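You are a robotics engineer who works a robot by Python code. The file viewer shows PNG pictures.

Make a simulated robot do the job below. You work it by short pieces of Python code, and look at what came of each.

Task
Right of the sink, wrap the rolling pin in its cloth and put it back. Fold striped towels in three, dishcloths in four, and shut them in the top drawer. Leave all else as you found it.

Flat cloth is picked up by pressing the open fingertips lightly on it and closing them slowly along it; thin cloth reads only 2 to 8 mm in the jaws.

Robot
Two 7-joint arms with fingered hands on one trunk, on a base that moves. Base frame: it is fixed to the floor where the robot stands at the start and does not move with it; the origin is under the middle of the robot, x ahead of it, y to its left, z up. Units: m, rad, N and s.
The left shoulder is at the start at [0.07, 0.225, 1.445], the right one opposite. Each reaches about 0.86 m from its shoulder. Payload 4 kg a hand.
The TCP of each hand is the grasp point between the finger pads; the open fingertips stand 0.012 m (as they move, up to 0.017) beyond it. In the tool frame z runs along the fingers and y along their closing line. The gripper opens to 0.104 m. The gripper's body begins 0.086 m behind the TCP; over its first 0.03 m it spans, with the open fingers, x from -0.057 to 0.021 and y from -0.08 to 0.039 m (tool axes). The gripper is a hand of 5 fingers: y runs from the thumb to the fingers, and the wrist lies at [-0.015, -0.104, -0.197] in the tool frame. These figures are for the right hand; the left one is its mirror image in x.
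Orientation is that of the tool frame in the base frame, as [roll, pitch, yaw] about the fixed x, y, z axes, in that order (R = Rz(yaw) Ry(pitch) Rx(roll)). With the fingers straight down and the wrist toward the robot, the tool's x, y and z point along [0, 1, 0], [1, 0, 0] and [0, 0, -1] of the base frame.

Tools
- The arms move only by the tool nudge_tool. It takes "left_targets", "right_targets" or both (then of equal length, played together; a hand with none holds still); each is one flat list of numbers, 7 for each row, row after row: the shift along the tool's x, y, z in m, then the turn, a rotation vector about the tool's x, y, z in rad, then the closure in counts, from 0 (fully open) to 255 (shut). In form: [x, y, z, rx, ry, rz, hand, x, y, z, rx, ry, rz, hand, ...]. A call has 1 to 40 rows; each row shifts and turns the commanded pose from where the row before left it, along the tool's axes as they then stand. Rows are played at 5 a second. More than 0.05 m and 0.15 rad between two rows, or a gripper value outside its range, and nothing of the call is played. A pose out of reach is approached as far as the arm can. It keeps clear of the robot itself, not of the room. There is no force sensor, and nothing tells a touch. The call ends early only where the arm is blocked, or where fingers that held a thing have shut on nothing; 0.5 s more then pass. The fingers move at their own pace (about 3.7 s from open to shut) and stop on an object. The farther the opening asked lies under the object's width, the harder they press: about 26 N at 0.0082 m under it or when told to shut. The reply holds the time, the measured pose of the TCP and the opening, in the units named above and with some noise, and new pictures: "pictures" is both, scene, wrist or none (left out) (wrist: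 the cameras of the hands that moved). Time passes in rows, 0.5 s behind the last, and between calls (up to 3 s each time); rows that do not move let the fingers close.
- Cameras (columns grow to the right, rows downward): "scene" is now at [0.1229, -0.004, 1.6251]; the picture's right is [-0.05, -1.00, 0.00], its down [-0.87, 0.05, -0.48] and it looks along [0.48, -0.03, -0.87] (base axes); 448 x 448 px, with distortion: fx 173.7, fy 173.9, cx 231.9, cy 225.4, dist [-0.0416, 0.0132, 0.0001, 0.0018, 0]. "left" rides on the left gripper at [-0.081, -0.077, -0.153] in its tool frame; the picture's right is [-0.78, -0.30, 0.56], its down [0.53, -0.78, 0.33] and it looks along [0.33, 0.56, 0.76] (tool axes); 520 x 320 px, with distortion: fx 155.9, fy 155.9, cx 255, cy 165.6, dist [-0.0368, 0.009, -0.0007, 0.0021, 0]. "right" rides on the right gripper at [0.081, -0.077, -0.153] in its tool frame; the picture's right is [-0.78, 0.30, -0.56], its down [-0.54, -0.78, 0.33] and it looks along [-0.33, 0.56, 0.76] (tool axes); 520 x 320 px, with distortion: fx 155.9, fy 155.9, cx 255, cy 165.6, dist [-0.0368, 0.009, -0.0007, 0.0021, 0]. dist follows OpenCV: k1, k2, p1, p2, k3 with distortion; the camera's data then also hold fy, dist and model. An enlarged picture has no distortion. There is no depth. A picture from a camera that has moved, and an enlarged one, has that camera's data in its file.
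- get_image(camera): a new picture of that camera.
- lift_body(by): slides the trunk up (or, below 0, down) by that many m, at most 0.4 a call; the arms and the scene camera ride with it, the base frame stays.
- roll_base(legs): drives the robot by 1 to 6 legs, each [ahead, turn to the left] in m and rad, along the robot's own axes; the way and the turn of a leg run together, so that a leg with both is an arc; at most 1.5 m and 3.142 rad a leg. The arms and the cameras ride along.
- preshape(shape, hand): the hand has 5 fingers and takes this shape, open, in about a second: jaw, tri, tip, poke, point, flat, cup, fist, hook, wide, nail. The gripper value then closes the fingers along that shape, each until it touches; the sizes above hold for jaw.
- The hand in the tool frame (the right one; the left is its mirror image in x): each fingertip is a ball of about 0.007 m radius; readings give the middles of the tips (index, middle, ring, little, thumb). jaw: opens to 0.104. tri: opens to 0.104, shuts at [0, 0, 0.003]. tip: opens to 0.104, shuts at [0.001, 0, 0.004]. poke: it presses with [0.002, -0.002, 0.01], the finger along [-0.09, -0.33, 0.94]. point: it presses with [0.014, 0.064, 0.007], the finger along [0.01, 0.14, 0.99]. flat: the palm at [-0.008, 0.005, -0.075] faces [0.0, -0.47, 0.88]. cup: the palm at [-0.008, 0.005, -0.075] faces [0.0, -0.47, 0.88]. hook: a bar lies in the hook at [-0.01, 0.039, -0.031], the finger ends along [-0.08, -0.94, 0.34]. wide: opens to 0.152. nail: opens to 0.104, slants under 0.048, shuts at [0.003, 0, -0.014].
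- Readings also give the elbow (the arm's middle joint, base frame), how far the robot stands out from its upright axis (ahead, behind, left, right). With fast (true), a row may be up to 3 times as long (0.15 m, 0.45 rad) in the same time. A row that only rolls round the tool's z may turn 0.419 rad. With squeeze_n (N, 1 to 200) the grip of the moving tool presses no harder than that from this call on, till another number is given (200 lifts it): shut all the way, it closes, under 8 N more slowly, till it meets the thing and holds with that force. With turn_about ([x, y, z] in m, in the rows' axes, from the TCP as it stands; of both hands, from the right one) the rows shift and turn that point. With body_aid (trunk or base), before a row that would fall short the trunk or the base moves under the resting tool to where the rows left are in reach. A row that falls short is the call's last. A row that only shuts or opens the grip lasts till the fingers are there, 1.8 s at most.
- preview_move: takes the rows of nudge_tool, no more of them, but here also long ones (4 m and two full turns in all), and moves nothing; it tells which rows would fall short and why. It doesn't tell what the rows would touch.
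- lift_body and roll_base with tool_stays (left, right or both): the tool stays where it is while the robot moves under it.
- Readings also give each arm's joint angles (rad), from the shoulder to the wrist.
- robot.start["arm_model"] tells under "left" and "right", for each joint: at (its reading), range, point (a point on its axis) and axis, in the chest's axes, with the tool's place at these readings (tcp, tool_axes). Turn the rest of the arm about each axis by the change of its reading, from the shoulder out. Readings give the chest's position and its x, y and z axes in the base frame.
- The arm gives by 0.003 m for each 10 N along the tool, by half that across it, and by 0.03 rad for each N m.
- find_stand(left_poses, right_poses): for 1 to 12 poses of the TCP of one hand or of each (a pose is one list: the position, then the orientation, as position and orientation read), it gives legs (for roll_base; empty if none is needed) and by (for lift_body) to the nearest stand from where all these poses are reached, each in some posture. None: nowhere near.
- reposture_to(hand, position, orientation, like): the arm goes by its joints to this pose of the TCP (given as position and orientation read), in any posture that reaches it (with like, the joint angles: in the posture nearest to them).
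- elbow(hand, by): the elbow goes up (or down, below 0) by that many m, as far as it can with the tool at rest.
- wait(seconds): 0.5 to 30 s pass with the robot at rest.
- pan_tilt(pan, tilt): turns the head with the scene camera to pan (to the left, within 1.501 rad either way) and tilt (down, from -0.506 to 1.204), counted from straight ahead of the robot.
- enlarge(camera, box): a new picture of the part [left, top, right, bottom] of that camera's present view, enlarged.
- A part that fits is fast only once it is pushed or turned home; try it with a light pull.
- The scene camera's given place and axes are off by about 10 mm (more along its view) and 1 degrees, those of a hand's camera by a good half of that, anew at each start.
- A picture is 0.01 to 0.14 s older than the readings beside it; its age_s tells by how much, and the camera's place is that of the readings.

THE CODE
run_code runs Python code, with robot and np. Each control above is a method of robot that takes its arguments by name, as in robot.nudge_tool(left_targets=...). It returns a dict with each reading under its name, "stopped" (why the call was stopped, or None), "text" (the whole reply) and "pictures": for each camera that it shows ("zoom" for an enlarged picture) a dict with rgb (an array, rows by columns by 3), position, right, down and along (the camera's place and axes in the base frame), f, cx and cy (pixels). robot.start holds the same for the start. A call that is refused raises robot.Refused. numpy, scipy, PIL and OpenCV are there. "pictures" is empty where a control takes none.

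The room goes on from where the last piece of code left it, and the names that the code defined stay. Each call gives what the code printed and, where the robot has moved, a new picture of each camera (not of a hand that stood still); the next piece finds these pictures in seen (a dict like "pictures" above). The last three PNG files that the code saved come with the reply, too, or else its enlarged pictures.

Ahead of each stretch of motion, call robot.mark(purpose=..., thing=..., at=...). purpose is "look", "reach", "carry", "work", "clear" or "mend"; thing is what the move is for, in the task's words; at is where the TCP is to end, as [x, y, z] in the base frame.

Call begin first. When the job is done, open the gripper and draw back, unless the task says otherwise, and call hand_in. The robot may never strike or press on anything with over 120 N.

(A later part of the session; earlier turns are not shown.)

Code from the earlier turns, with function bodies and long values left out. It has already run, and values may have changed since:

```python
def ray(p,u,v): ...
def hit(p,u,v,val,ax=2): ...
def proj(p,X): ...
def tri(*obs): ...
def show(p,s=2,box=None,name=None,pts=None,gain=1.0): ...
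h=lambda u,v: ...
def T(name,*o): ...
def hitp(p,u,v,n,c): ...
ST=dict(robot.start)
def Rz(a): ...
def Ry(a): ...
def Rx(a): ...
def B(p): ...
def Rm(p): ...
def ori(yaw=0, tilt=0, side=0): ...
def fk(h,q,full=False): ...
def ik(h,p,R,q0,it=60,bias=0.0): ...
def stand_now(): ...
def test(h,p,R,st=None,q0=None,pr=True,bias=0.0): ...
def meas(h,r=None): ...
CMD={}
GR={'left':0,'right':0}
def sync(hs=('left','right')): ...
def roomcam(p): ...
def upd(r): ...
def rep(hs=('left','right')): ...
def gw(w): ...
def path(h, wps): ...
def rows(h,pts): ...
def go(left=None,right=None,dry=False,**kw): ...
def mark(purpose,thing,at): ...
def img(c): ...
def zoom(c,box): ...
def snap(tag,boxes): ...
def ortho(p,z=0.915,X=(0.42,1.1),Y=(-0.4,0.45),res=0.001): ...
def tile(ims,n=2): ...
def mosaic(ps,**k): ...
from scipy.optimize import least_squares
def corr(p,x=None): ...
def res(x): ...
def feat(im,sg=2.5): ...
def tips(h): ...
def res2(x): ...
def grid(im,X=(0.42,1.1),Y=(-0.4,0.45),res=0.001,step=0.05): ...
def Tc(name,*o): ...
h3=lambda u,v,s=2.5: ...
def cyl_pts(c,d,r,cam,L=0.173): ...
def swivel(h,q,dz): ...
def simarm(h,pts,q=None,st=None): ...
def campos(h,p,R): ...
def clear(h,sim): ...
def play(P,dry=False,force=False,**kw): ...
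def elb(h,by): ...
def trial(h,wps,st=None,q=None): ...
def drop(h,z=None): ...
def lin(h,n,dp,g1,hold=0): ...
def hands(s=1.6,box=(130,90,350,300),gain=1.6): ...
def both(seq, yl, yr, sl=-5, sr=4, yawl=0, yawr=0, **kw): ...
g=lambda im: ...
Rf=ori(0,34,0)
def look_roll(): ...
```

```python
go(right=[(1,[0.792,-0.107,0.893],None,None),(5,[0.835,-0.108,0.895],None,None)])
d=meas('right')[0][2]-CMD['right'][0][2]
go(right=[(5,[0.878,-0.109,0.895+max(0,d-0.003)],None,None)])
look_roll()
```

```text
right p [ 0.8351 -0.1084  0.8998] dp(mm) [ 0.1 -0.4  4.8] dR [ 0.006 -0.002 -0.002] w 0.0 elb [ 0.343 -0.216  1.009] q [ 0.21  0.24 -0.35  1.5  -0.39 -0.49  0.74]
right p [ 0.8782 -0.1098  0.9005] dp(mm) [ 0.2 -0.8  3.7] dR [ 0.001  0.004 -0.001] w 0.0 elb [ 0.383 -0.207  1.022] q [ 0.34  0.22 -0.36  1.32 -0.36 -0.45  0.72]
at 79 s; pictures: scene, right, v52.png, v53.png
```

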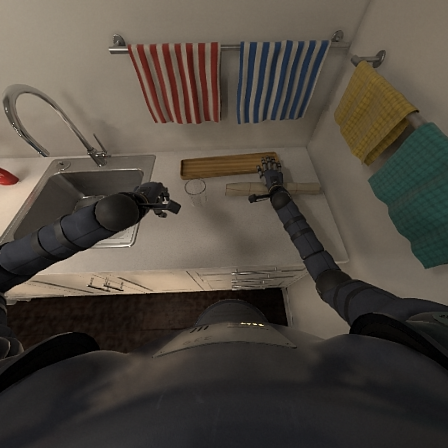

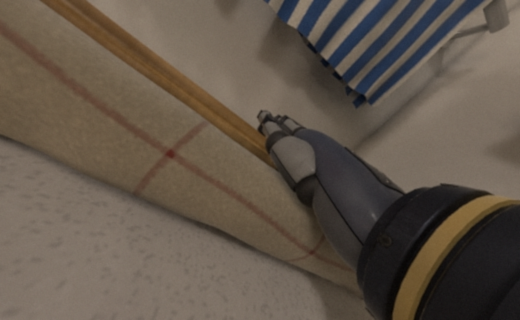

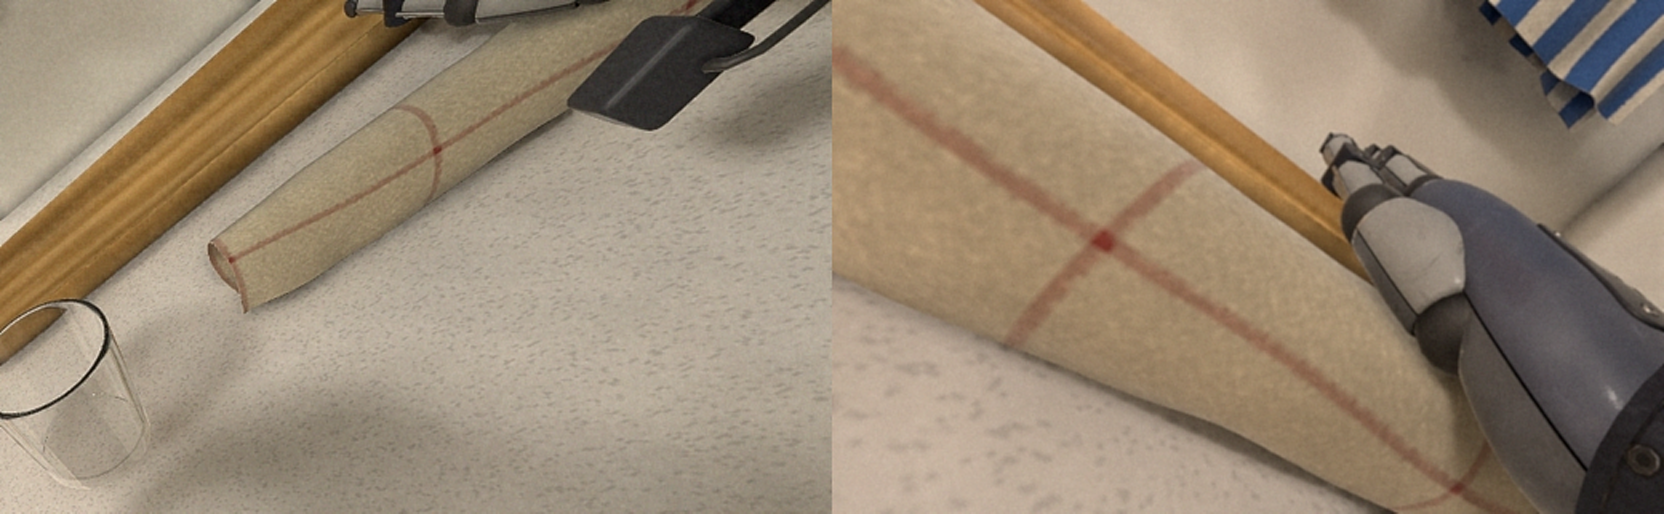

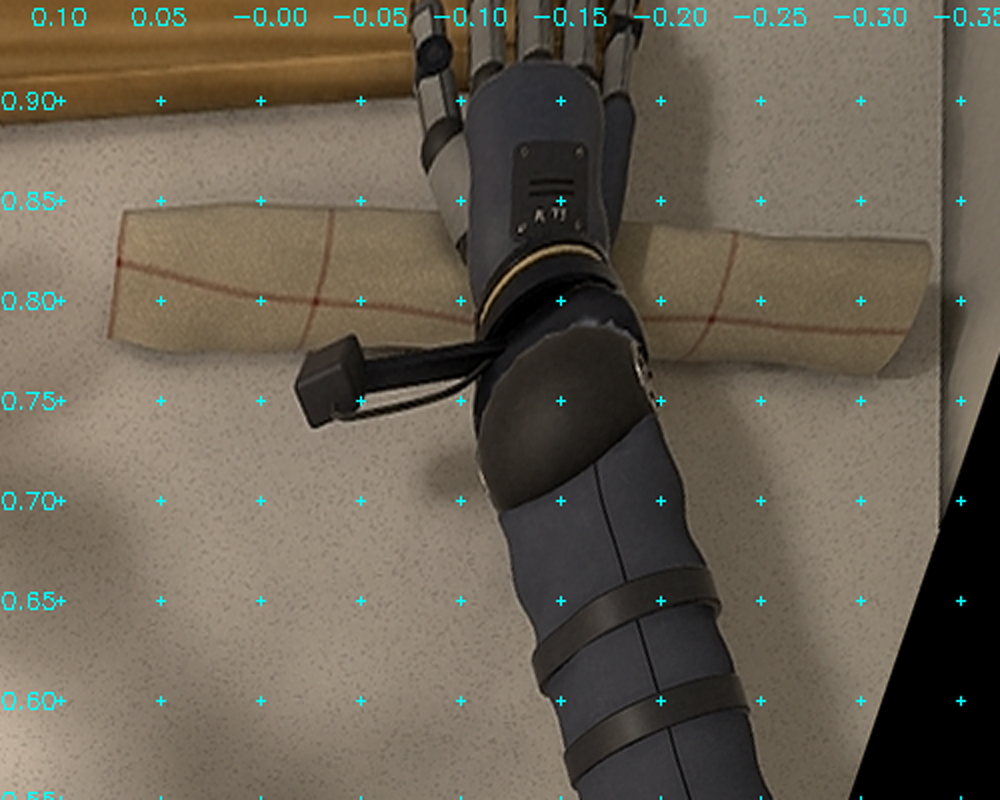

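```python
mark('clear','rolling pin in its cloth',[0.80,-0.115,0.99])
go(right=[(2,[0.872,-0.109,0.901],None,None),(3,[0.865,-0.11,0.935],None,None),(5,[0.805,-0.115,0.99],ori(-2,12,0),None)])
upd(robot.preshape(shape='jaw',hand='right'));GR['right']=0
rep(['right']);look_roll()
```

```text
right p [ 0.804  -0.1138  0.9904] dp(mm) [-1.   1.2  0.4] dR [-0.007 -0.007 -0.002] w 0.0 elb [ 0.404 -0.259  1.047] q [ 0.44  0.38 -0.43  1.78  0.11 -1.25  0.54]
right p [ 0.8043 -0.1139  0.99  ] dp(mm) [-0.7  1.1  0. ] dR [-0.007 -0.009 -0.002] w 0.0973 elb [ 0.404 -0.258  1.047] q [ 0.44  0.38 -0.43  1.78  0.11 -1.25  0.53]
at 83 s; pictures: scene, right, v54.png, v55.png
```

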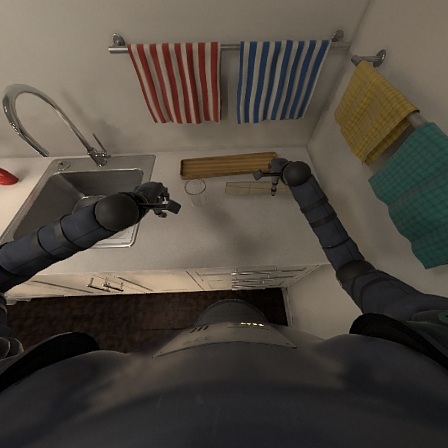

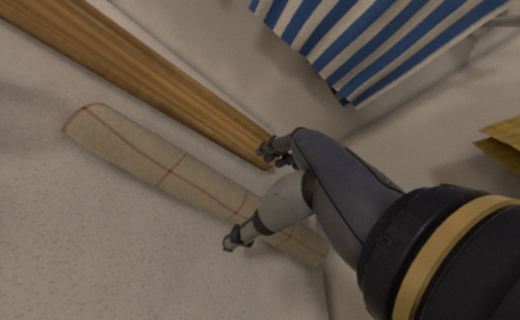

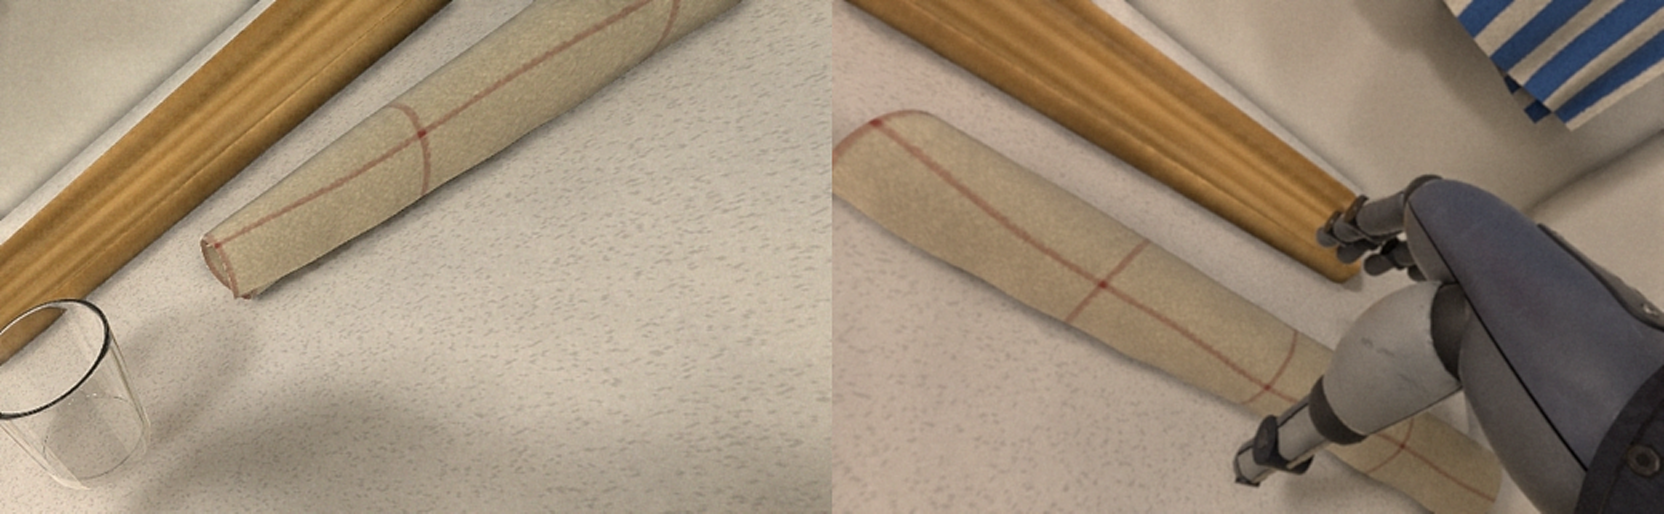

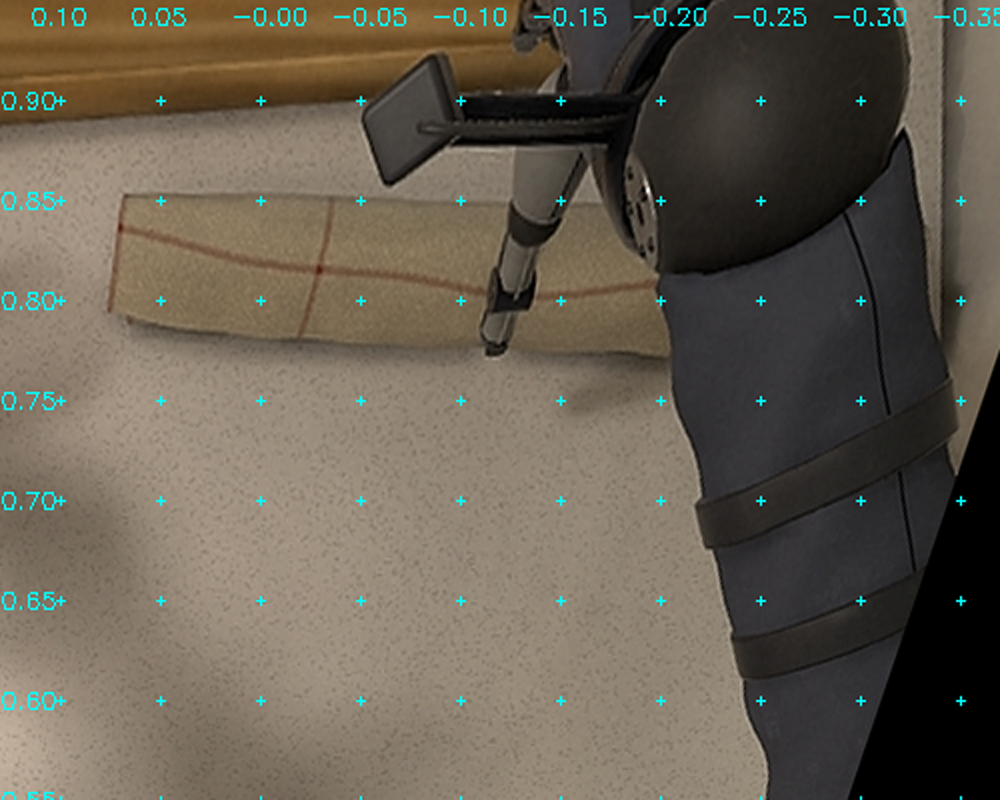

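```python
a=corr(zoom('right',[50,80,350,290]));b=corr(zoom('left',[370,40,520,160]))
c=np.array([0.817,-0.123,0.934]);d=Rz(np.radians(-1.8))@[0,1,0]
show(a,2,pts=cyl_pts(c,d,0.023,a),gain=1.5);show(b,2,pts=cyl_pts(c,d,0.023,b),gain=1.6)
for t in(-10,-15): test('right',[0.817,-0.118,0.934],ori(-1.8,t))
```

```text
right [ 0.817 -0.118  0.934] err 0.000 q [ 0.65  0.3  -0.46  1.37  0.34 -1.42  0.4 ] elb [ 0.463 -0.233  1.078] wr [ 0.748 -0.131  1.146]
right [ 0.817 -0.118  0.934] err 0.000 q [ 0.71  0.28 -0.46  1.28  0.37 -1.47  0.37] elb [ 0.478 -0.226  1.089] wr [ 0.767 -0.131  1.151]
at 83 s; pictures: v56.png, v57.png
```

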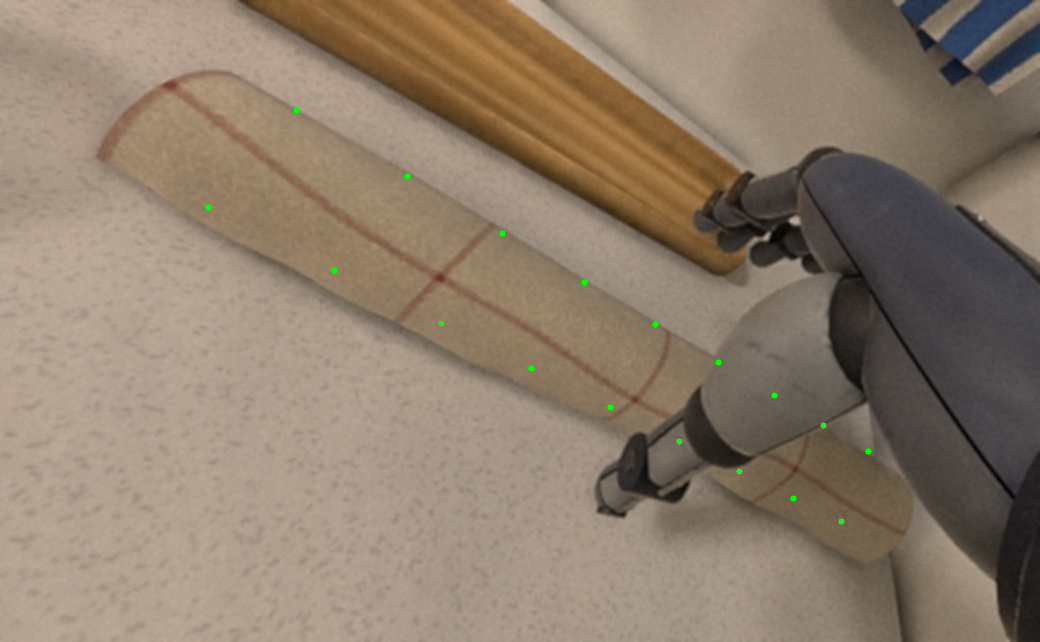

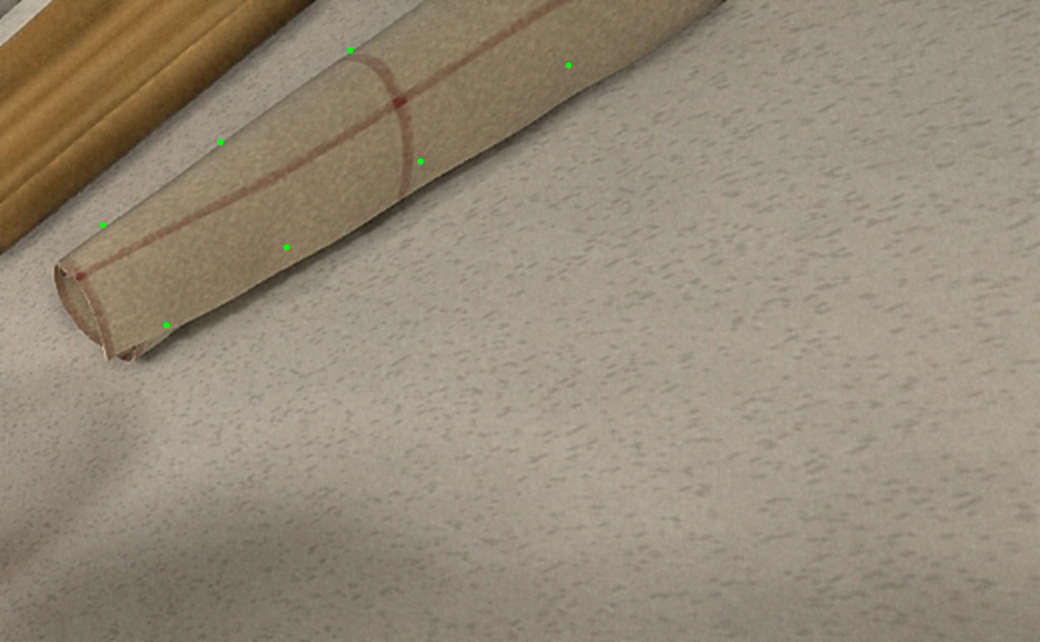

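```python
mark('reach','rolling pin in its cloth',[0.814,-0.118,0.934])
Rg=ori(-1.8,-8)
go(right=[(4,[0.812,-0.118,0.97],Rg,gw(0.08)),(4,[0.814,-0.118,0.9335],None,gw(0.072))])
go(right=[(1,None,None,255)],squeeze_n=15)
go(right=[(2,None,None,255)])
print(ST['right_fingertips'])
mark('carry','rolling pin in its cloth',[0.968,0.05,0.939])
go(right=[(4,[0.825,-0.116,0.985],ori(-1,0),None)])
a=corr(zoom('right',[50,40,350,290]));b=corr(zoom('left',[370,0,520,150]))
p,R=meas('right');c=p-0.005*R[:,0]
show(a,2,pts=cyl_pts(c,R[:,0],0.023,a),gain=1.5);show(b,2,pts=cyl_pts(c,R[:,0],0.023,b),gain=1.6)
```

```text
right p [ 0.8136 -0.1174  0.9338] dp(mm) [-0.4  0.6  0.3] dR [-0.002 -0.005 -0.003] w 0.0744 elb [ 0.452 -0.234  1.07 ] q [ 0.61  0.3  -0.44  1.42  0.3  -1.4   0.41]
right p [ 0.8137 -0.1178  0.9335] dp(mm) [-0.3  0.2  0. ] dR [-0.003 -0.005 -0.003] w 0.0332 elb [ 0.452 -0.234  1.07 ] q [ 0.61  0.3  -0.44  1.42  0.3  -1.4   0.41]
right p [ 0.8138 -0.1179  0.9335] dp(mm) [-0.2  0.1  0. ] dR [-0.003 -0.005 -0.003] w 0.0332 elb [ 0.452 -0.234  1.07 ] q [ 0.61  0.3  -0.44  1.42  0.3  -1.4   0.41]
[[0.0058, 0.009, 0.0047], [-0.0111, 0.0096, 0.0047], [-0.0284, 0.0074, -0.0005], [-0.0428, 0.0436, -0.0112], [0.0018, -0.0471, 0.0036]]
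right p [ 0.8246 -0.1151  0.986 ] dp(mm) [-0.4  0.9  1. ] dR [-0.005 -0.005 -0.007] w 0.0325 elb [ 0.452 -0.242  1.072] q [ 0.61  0.33 -0.43  1.57  0.26 -1.4   0.43]
at 91 s; pictures: scene, right, v58.png, v59.png
```

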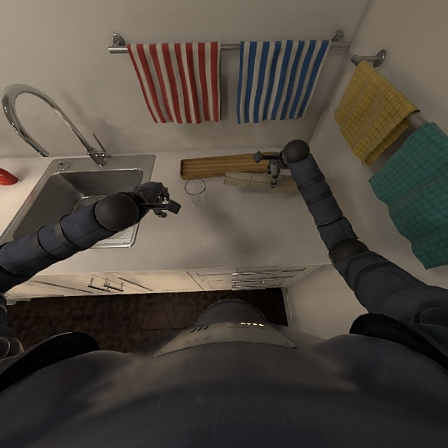

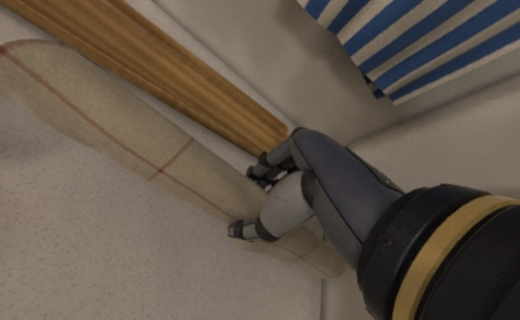

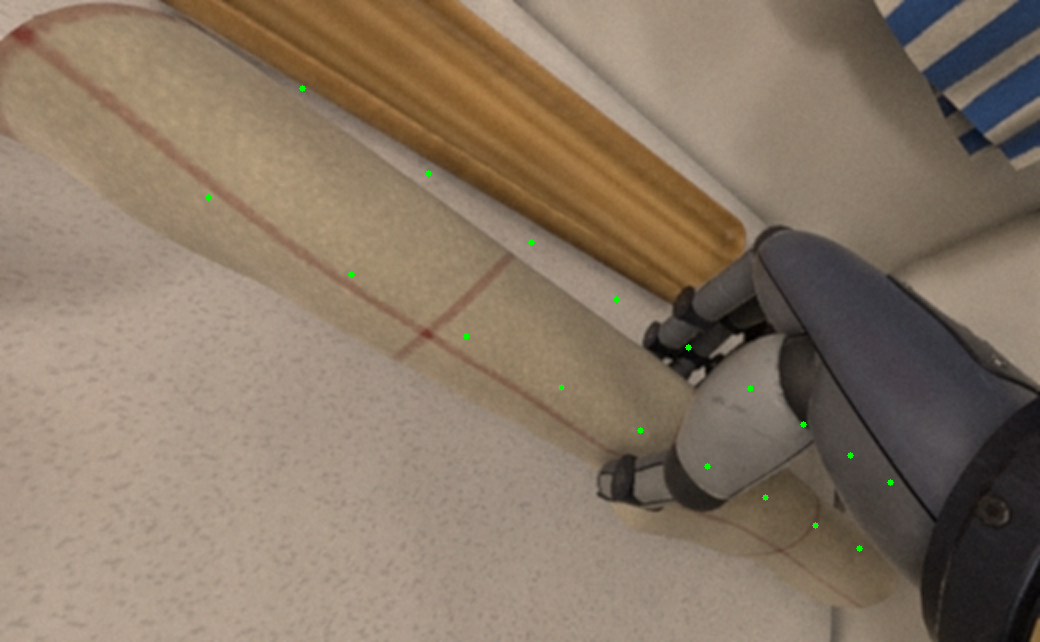

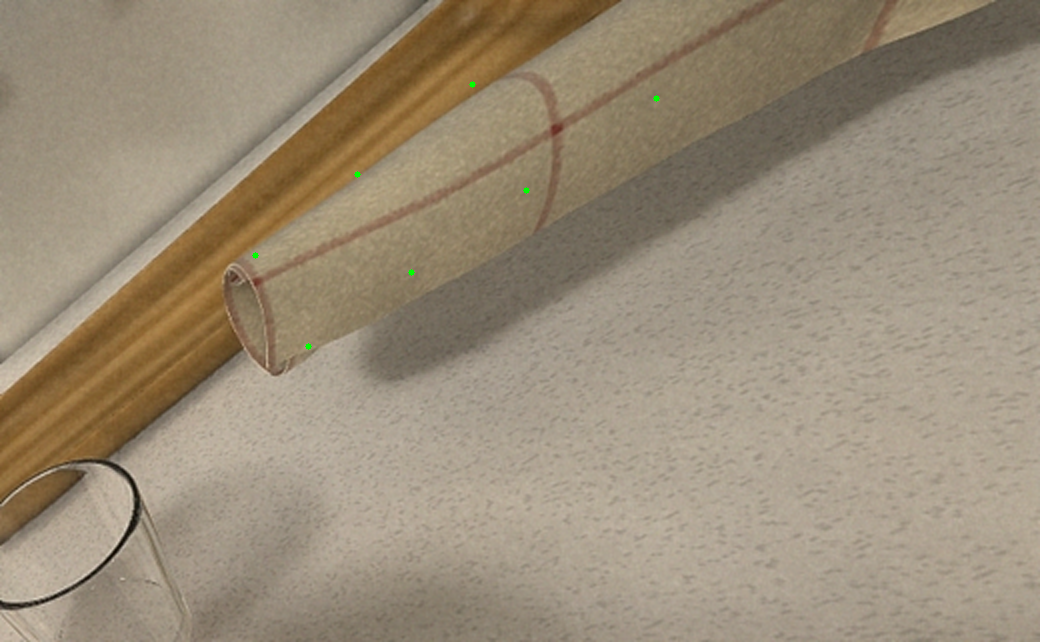

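```python
zs=corr(zoom('scene',[215,155,325,215]));show(zs,2,gain=1.4)
sil=[(a,h(*uv)) for uv in[(230,50),(400,178),(510,253),(640,345)]]+[(b,h(*uv)) for uv in[(290,238),(400,156),(520,72),(610,8)]]
def f(x):
    c=p+R@[-0.005,x[0],x[1]];d=R@np.array([1,x[2],x[3]]);d/=np.linalg.norm(d);r=[]
    for cam,uv in sil:
        o,v=ray(cam,*uv);n=np.cross(v,d);n/=np.linalg.norm(n);r.append((abs(n@(o-c))-0.0235)/0.0015)
    return r+[(x[0]+0.019)/0.002,(x[1]-0.002)/0.005,x[2]/0.03,x[3]/0.1]
sf=least_squares(f,[-0.019,0.002,0,0]);print(sf.x,sf.fun.round(1))
```

```text
[-0.0164  0.0025  0.0553 -0.0179] [ 0.7 -0.3  0.5  0.9 -0.4  0.2 -0.4 -0.6  1.3  0.1  1.8 -0.2]
at 92 s; pictures: v60.png
```

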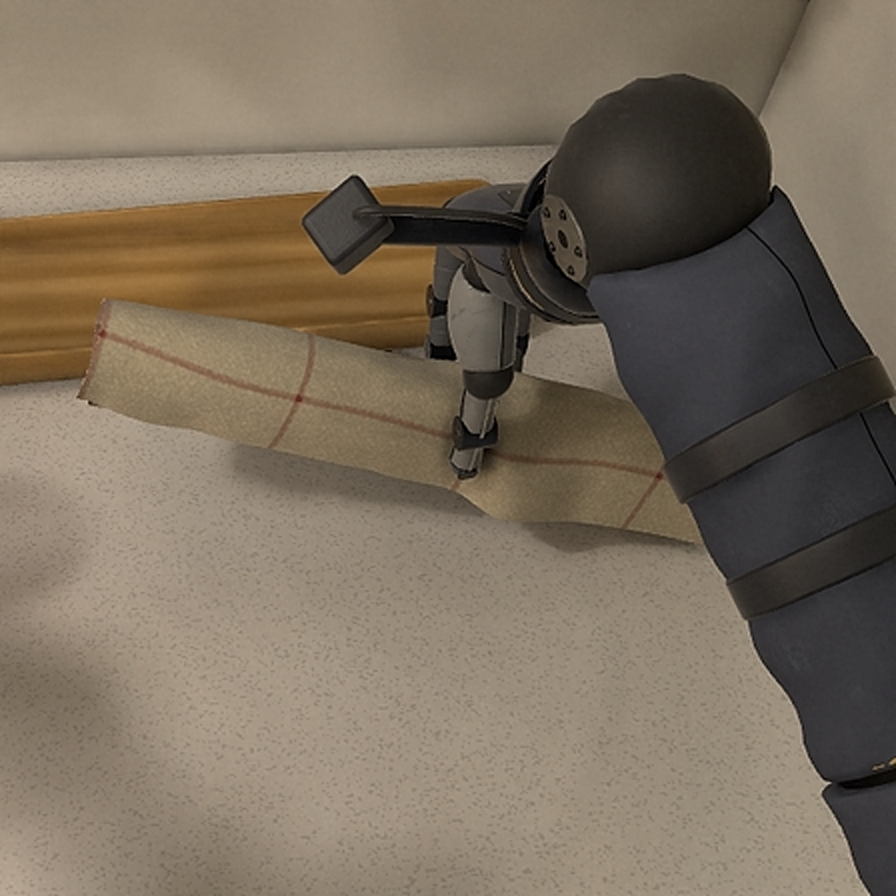

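```python
sil+=[(zs,h(*uv)) for uv in[(150,305),(310,333),(420,355),(540,378),(630,398)]]
def f(x):
    c=p+R@[-0.005,x[0],x[1]];d=R@np.array([1,x[2],x[3]]);d/=np.linalg.norm(d);r=[]
    for cam,uv in sil:
        o,v=ray(cam,*uv);n=np.cross(v,d);n/=np.linalg.norm(n);r.append((abs(n@(o-c))-0.0235)/0.0015)
    return r+[(x[0]+0.019)/0.002,(x[1]-0.002)/0.005,x[2]/0.3,x[3]/0.3]
sf=least_squares(f,[-0.019,0.002,0,0]);print(sf.x,sf.fun.round(1),np.sqrt(np.diag(np.linalg.inv(sf.jac.T@sf.jac))))
c=p+R@[-0.005,*sf.x[:2]];d=R@np.r_[1,sf.x[2:]];d/=np.linalg.norm(d);print(c,d)
show(zs,2,pts=cyl_pts(c,d,0.0235,zs),gain=1.4)
```

```text
[-0.0173  0.0072  0.0695 -0.1005] [-4.  -3.1 -0.7  2.1 -5.9 -3.2 -1.7 -0.5 10.2  6.7  3.3 -0.1 -3.6  0.8
  1.   0.2 -0.3] [0.0017 0.0018 0.0175 0.0185]
[ 0.8072 -0.1197  0.9788] [0.093  0.9911 0.0952]
at 92 s; pictures: v61.png
```

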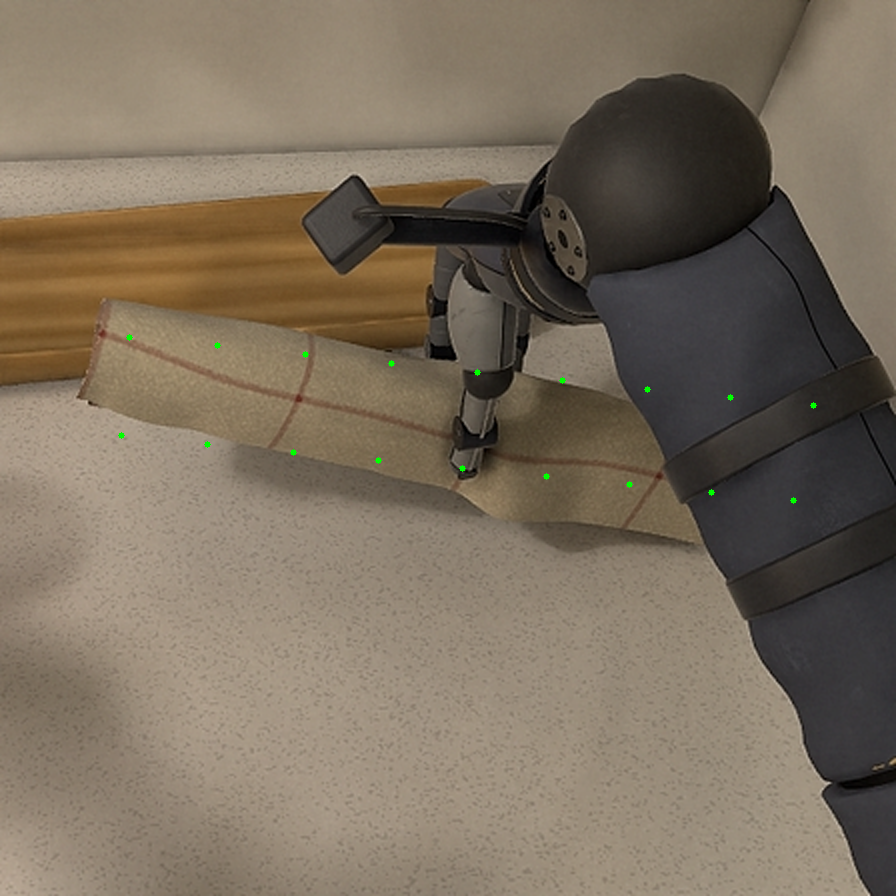

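```python
a=corr(img('right'));b=corr(img('left'));zs=corr(zoom('scene',[215,155,335,225]))
show(a,2,gain=1.4);show(b,2,gain=1.6);show(zs,2,gain=1.4)
```

```text
at 92 s; pictures: v62.png, v63.png, v64.png
```

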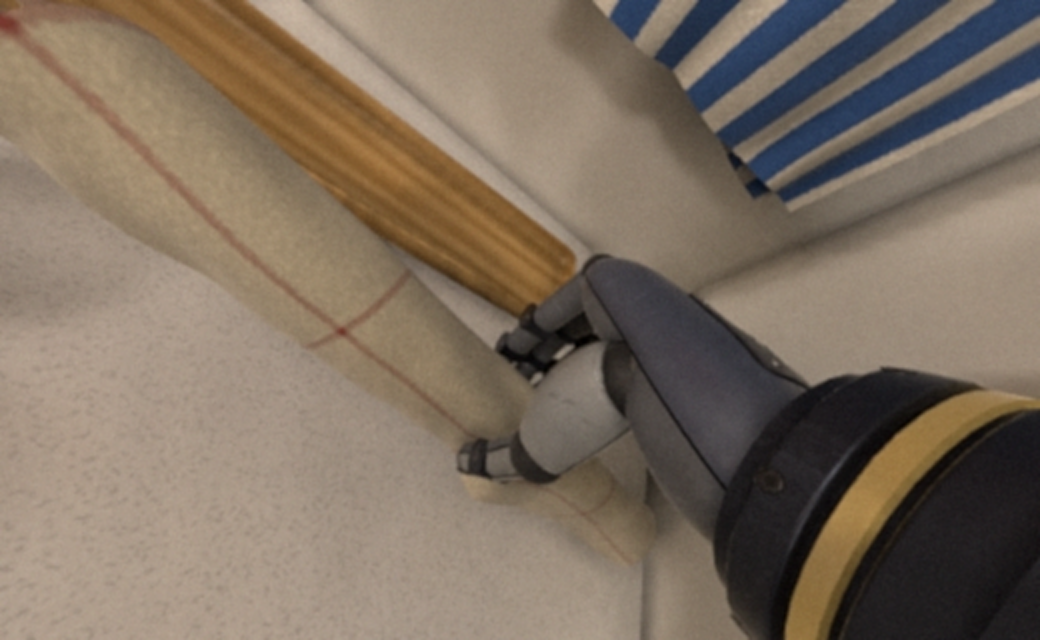

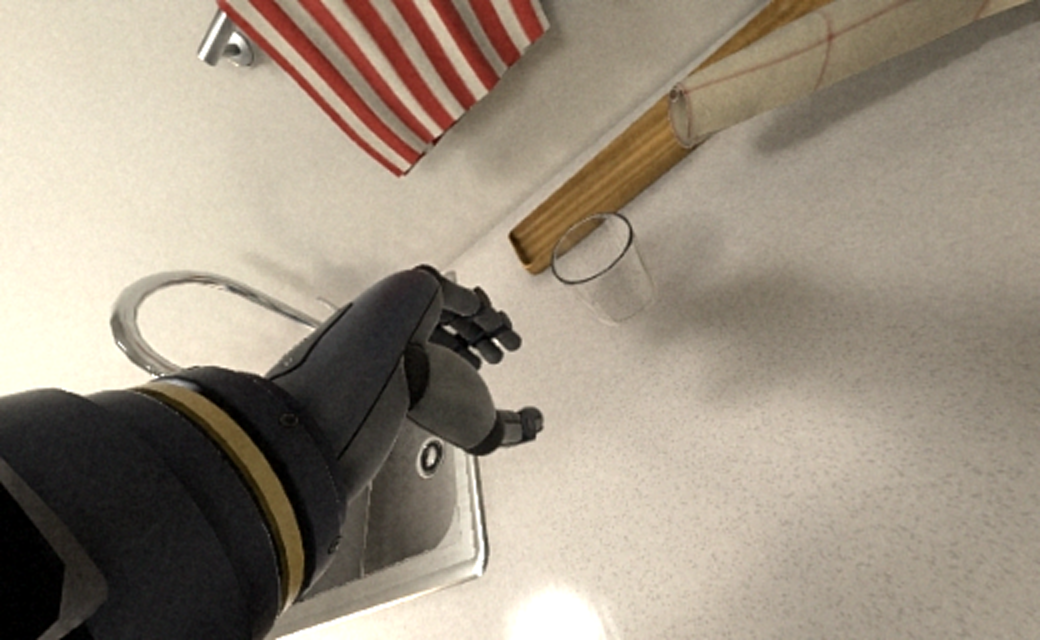

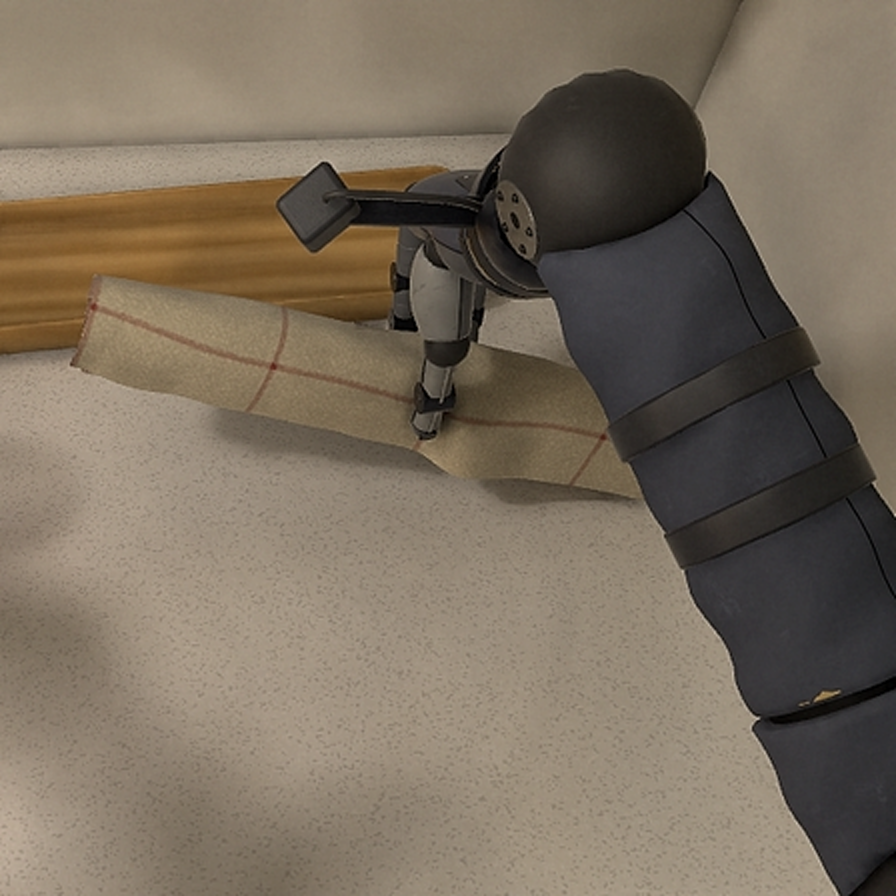

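```python
p,R=meas('right')
sil=[(a,h(*uv)) for uv in[(210,92),(330,193),(410,272),(495,350)]]+[(b,h(*uv)) for uv in[(700,72),(760,40),(830,7)]]+[(zs,h(*uv)) for uv in[(140,282),(285,308),(385,327),(500,349),(570,366)]]
sf=least_squares(f,[-0.019,0.002,0,0]);print(sf.x,sf.fun.round(1),np.sqrt(np.diag(np.linalg.inv(sf.jac.T@sf.jac))))
c=p+R@[-0.005,*sf.x[:2]];d=R@np.r_[1,sf.x[2:]];d/=np.linalg.norm(d);print(c,d,c-0.173*d)
for nm,o in[('left end',[(a,*h(8,24)),(b,*h(684,88)),(zs,*h(93,308))]),('cross1',[(a,*h(342,331)),(b,*h(830,36)),(zs,*h(274,366))])]:
    X,e=tri(*o);print(nm,X,e,'along',(X-c)@d)
print(tips('right'),(tips('right')-c)@d)
```

```text
[-0.017   0.0053  0.0793 -0.2058] [-1.5  1.   0.6  1.4  0.5  0.3 -2.1 -0.2  0.3  0.4  0.4 -0.9  1.   0.7
  0.3 -0.7] [0.0017 0.0018 0.0185 0.0179]
[ 0.8076 -0.1197  0.9807] [0.1005 0.9753 0.1966] [ 0.7902 -0.2884  0.9467]
left end [0.81   0.0626 1.0441] [0.0006, 0.0019, 0.0018] along 0.19052451869650822
cross1 [ 0.795  -0.0292  1.0123] [0.0005, 0.0002, 0.0006] along 0.09322288195367896
[[ 0.834  -0.1077  0.9814]
 [ 0.8331 -0.1263  0.9798]
 [ 0.8294 -0.1421  0.9856]
 [ 0.8671 -0.1589  0.9977]
 [ 0.7791 -0.1125  0.9827]] [ 0.0145 -0.0041 -0.0187 -0.0289  0.0046]
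at 92 s; pictures: none, as the robot has not moved
```

```python
mark('mend','rolling pin in its cloth',[0.797,-0.128,0.934])
go(right=[(3,[0.824,-0.116,0.955],ori(1,2),None),(4,[0.808,-0.116,0.9395],ori(2,4),None)])
p,R=meas('right');c=p+R@[-0.005,-0.017,0.005];print(c)
go(right=[(3,None,None,gw(0.06)),(6,[c[0],-0.116,0.9365],ori(0,0),gw(0.075)),(2,[c[0],-0.128,0.9335],ori(-2,-2),None)])
print(ST['right_fingertips'])
a=corr(zoom('right',[20,40,350,290]));zs=corr(zoom('scene',[215,155,335,225]))
p,R=meas('right');cc=np.array([p[0],p[1],0.934])
show(a,2,pts=cyl_pts(cc,R[:,0],0.023,a),gain=1.5);show(zs,2,pts=cyl_pts(cc,R[:,0],0.023,zs),gain=1.4)
```

```text
right p [ 0.8077 -0.1155  0.9417] dp(mm) [-0.3  0.5  2.2] dR [-0.009 -0.005 -0.001] w 0.0313 elb [ 0.414 -0.253  1.051] q [ 0.47  0.36 -0.43  1.61  0.24 -1.23  0.41]
[ 0.7913 -0.1211  0.9355]
right p [ 0.7915 -0.1275  0.9346] dp(mm) [0.1 0.5 1.1] dR [ 0.002 -0.005 -0.005] w 0.0722 elb [ 0.415 -0.253  1.051] q [ 0.48  0.36 -0.41  1.6   0.25 -1.34  0.45]
[[0.0063, 0.0446, 0.0034], [-0.0104, 0.0441, 0.0042], [-0.0278, 0.0445, 0.0], [-0.0423, 0.0447, -0.0146], [0.0006, -0.0451, 0.0028]]
at 97 s; pictures: scene, right, v65.png, v66.png
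```

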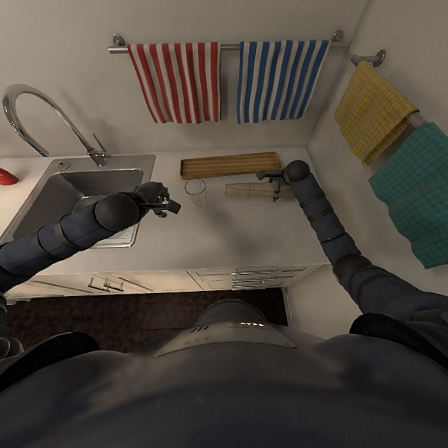

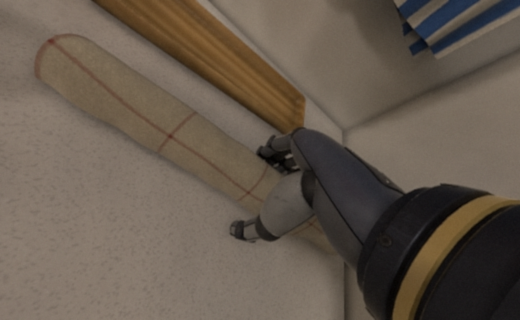

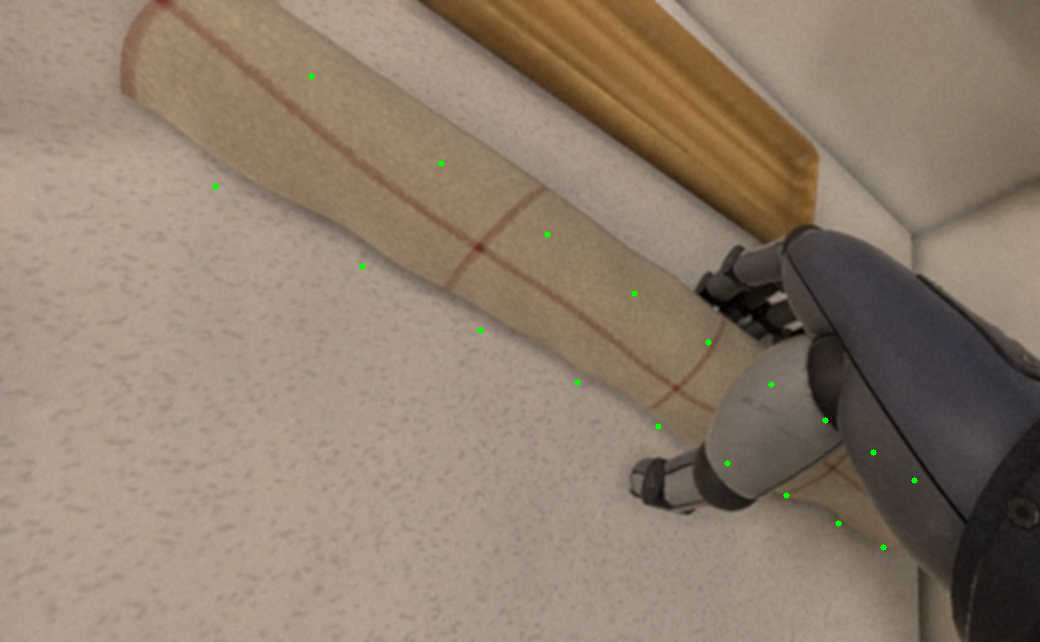

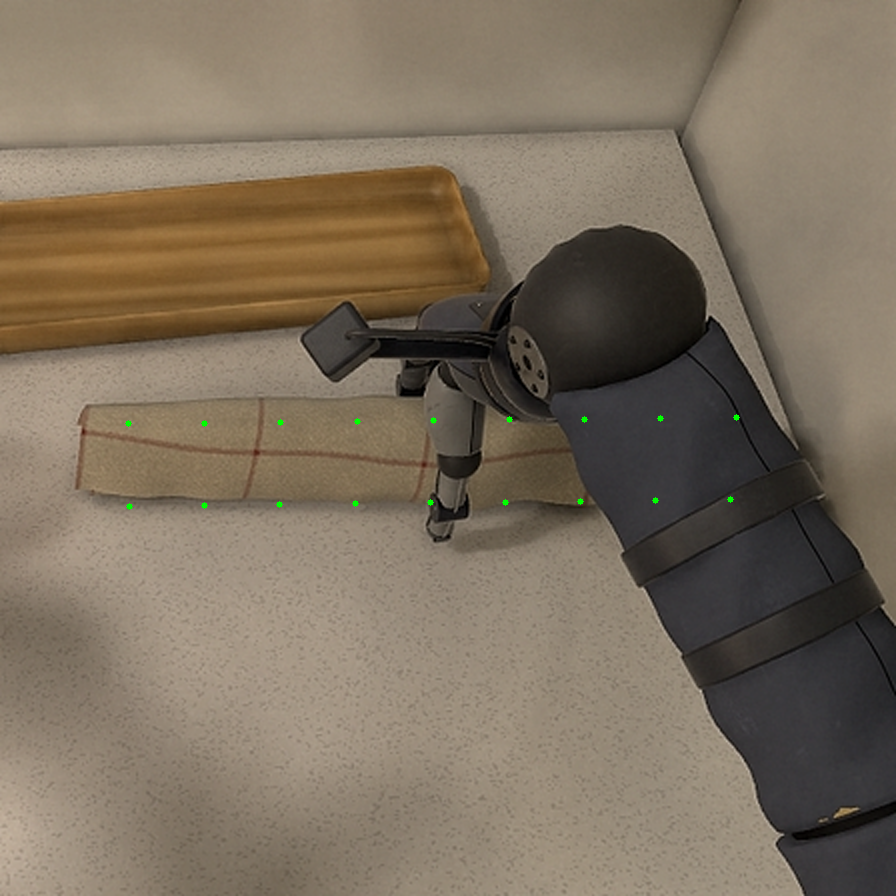

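```python
go(right=[(3,[0.807,-0.127,0.933],None,gw(0.066))])
play({'right':lin('right',6,[0,0,0],gw(0.034),0)},squeeze_n=24)
go(right=[(1,None,None,255)]);print(ST['right_fingertips'])
mark('carry','rolling pin in its cloth',[0.968,0.045,0.939])
go(right=[(4,[0.82,-0.125,0.985],ori(-1,2),None)])
```

```text
right p [ 0.8069 -0.1264  0.9339] dp(mm) [-0.1  0.6  0.9] dR [-0.    -0.003 -0.004] w 0.0654 elb [ 0.428 -0.246  1.056] q [ 0.52  0.34 -0.42  1.54  0.26 -1.32  0.43]
right p [ 0.8067 -0.1265  0.9342] dp(mm) [-0.3  0.5  1.2] dR [-0.    -0.005 -0.004] w 0.0375 elb [ 0.427 -0.246  1.056] q [ 0.52  0.34 -0.42  1.54  0.26 -1.32  0.43]
right p [ 0.8069 -0.1264  0.9339] dp(mm) [-0.1  0.6  0.9] dR [-0.    -0.005 -0.002] w 0.0372 elb [ 0.427 -0.246  1.056] q [ 0.52  0.34 -0.42  1.54  0.26 -1.32  0.43]
[[0.0063, 0.0277, 0.0039], [-0.011, 0.0274, 0.0042], [-0.0267, 0.0279, -0.0001], [-0.0426, 0.0243, -0.0118], [0.0, -0.0273, 0.0024]]
right p [ 0.8199 -0.1251  0.9857] dp(mm) [-0.1 -0.1  0.7] dR [-0.    -0.004 -0.007] w 0.035 elb [ 0.441 -0.253  1.068] q [ 0.57  0.36 -0.42  1.61  0.27 -1.37  0.44]
at 103 s; pictures: scene, right
```

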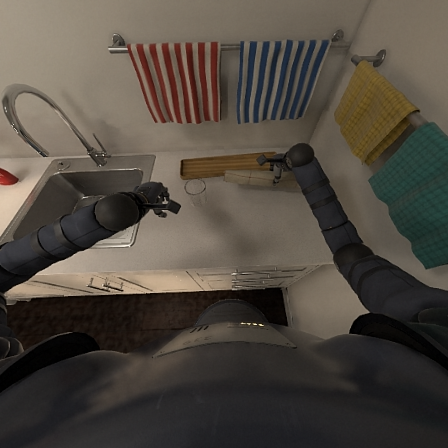

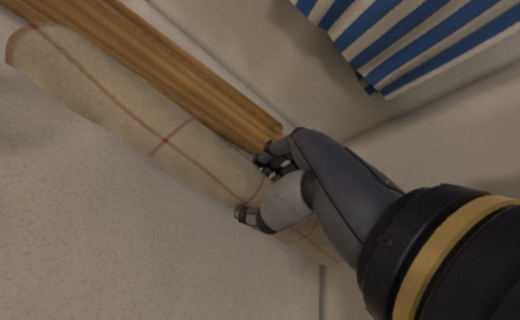

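```python
a=corr(img('right'));b=corr(img('left'));zs=corr(zoom('scene',[215,155,335,225]))
p,R=meas('right');print(ST['right_fingertips'])
show(a,2,gain=1.4,pts=cyl_pts(p,R[:,0],0.023,a));show(b,2,gain=1.6,pts=cyl_pts(p,R[:,0],0.023,b));show(zs,2,gain=1.4,pts=cyl_pts(p,R[:,0],0.023,zs))
```

```text
[[0.0063, 0.0277, 0.0039], [-0.011, 0.0274, 0.0042], [-0.0266, 0.0271, 0.0003], [-0.0429, 0.0228, -0.0125], [0.002, -0.0274, 0.0027]]
at 104 s; pictures: v67.png, v68.png, v69.png
```

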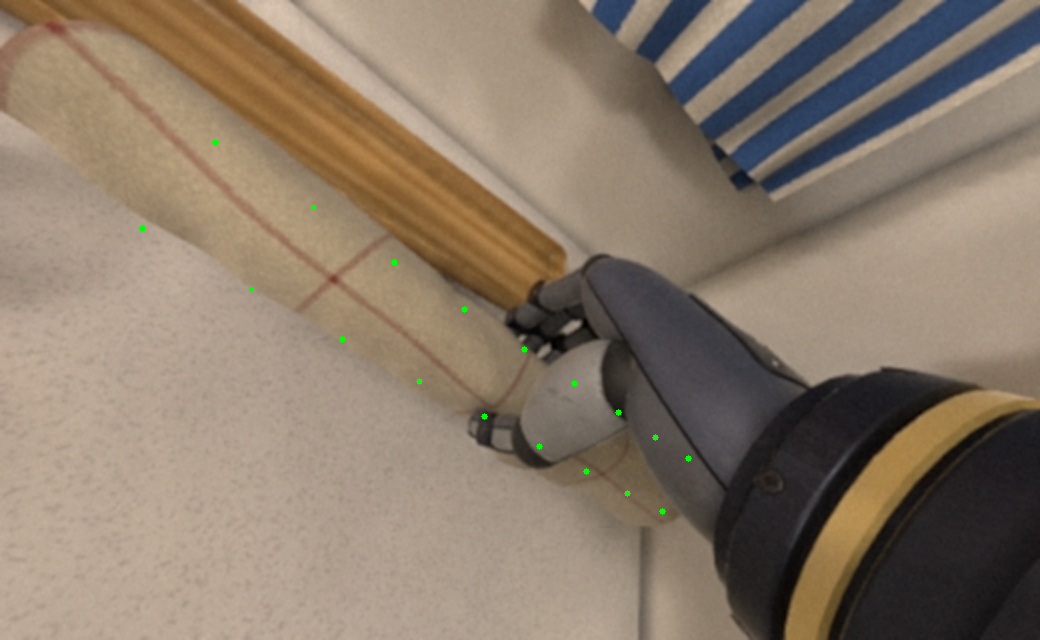

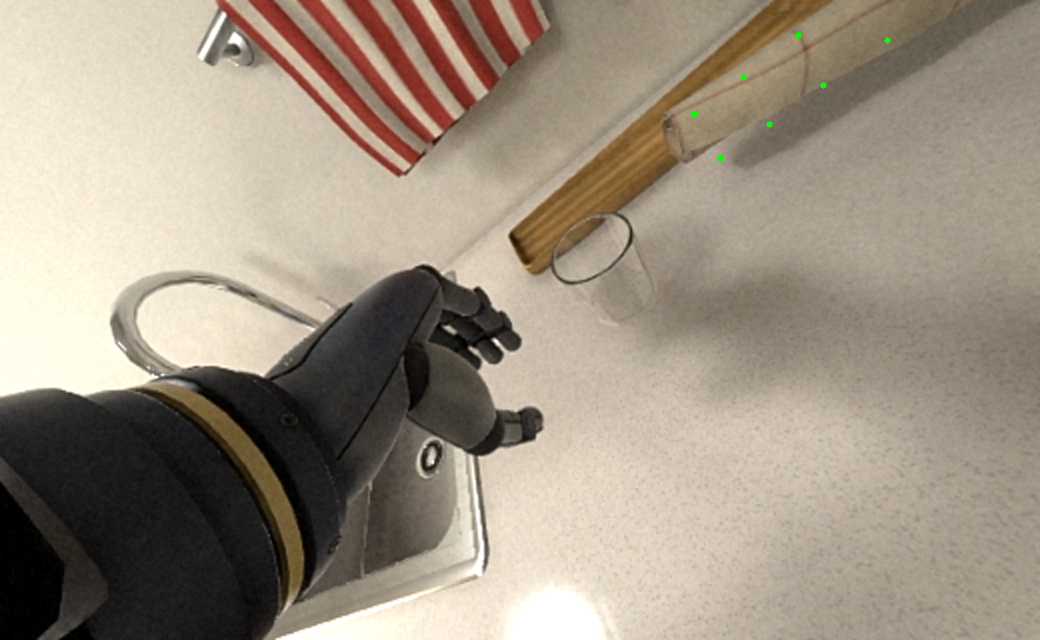

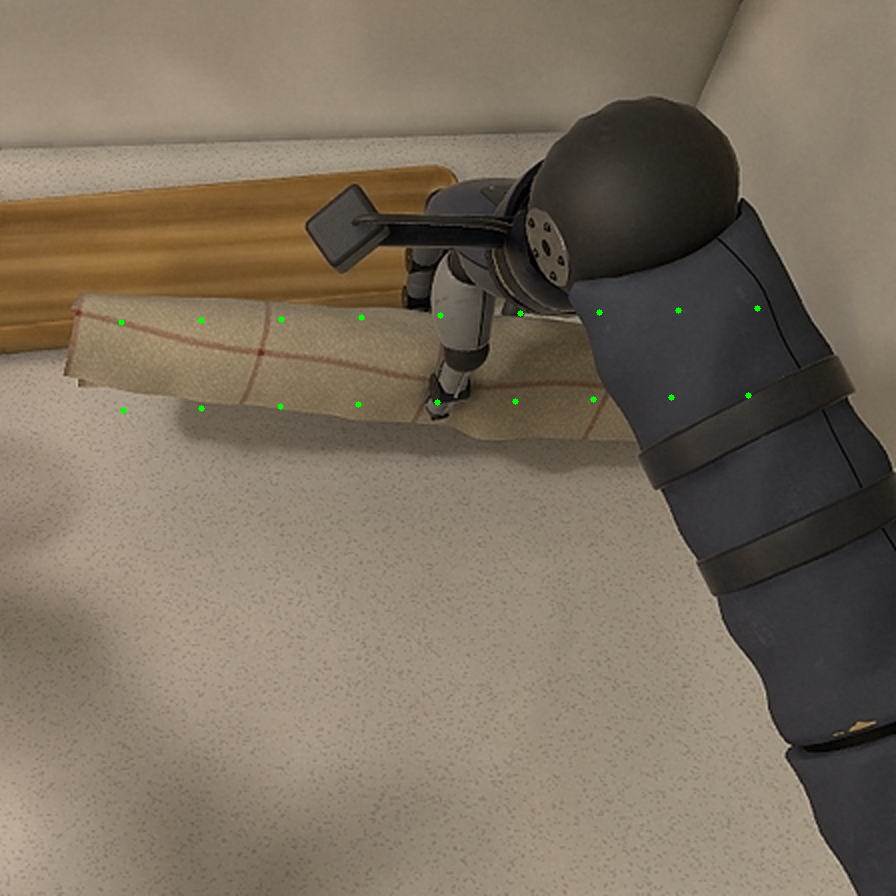

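```python
W=[(5,[0.915,-0.075,1.003],ori(2,8,-3),None),(6,[0.978,0.04,0.99],ori(4.3,17,-3),None),(3,[0.982,0.044,0.957],ori(4.3,20,-3),None),(4,[0.966,0.044,0.940],ori(4.3,21,-2),None)]
go(right=W,dry=True)
go(right=W)
a=corr(img('right'));b=corr(zoom('left',[230,30,430,170]));zs=corr(zoom('scene',[170,135,295,195]))
show(a,2,gain=1.4);show(b,2,gain=1.6);show(zs,2,gain=1.4)
```

```text
right wall 0.055 rail 0.021 ikerr 0.000 end elbow [ 0.5189 -0.1065  1.1221] q [ 0.88 -0.08 -0.63  0.72 -0.19 -0.64  0.71] min|q6| 0.62
right rows 18 step 0.028 turn 0.033
every row is in reach
right p [0.9669 0.0439 0.9424] dp(mm) [ 0.9 -0.1  2.4] dR [-0.004 -0.005 -0.005] w 0.0344 elb [ 0.533 -0.128  1.139] q [ 0.95  0.   -0.93  0.72 -0.06 -0.66  0.91]
at 108 s; pictures: scene, right, v70.png, v71.png, v72.png
```

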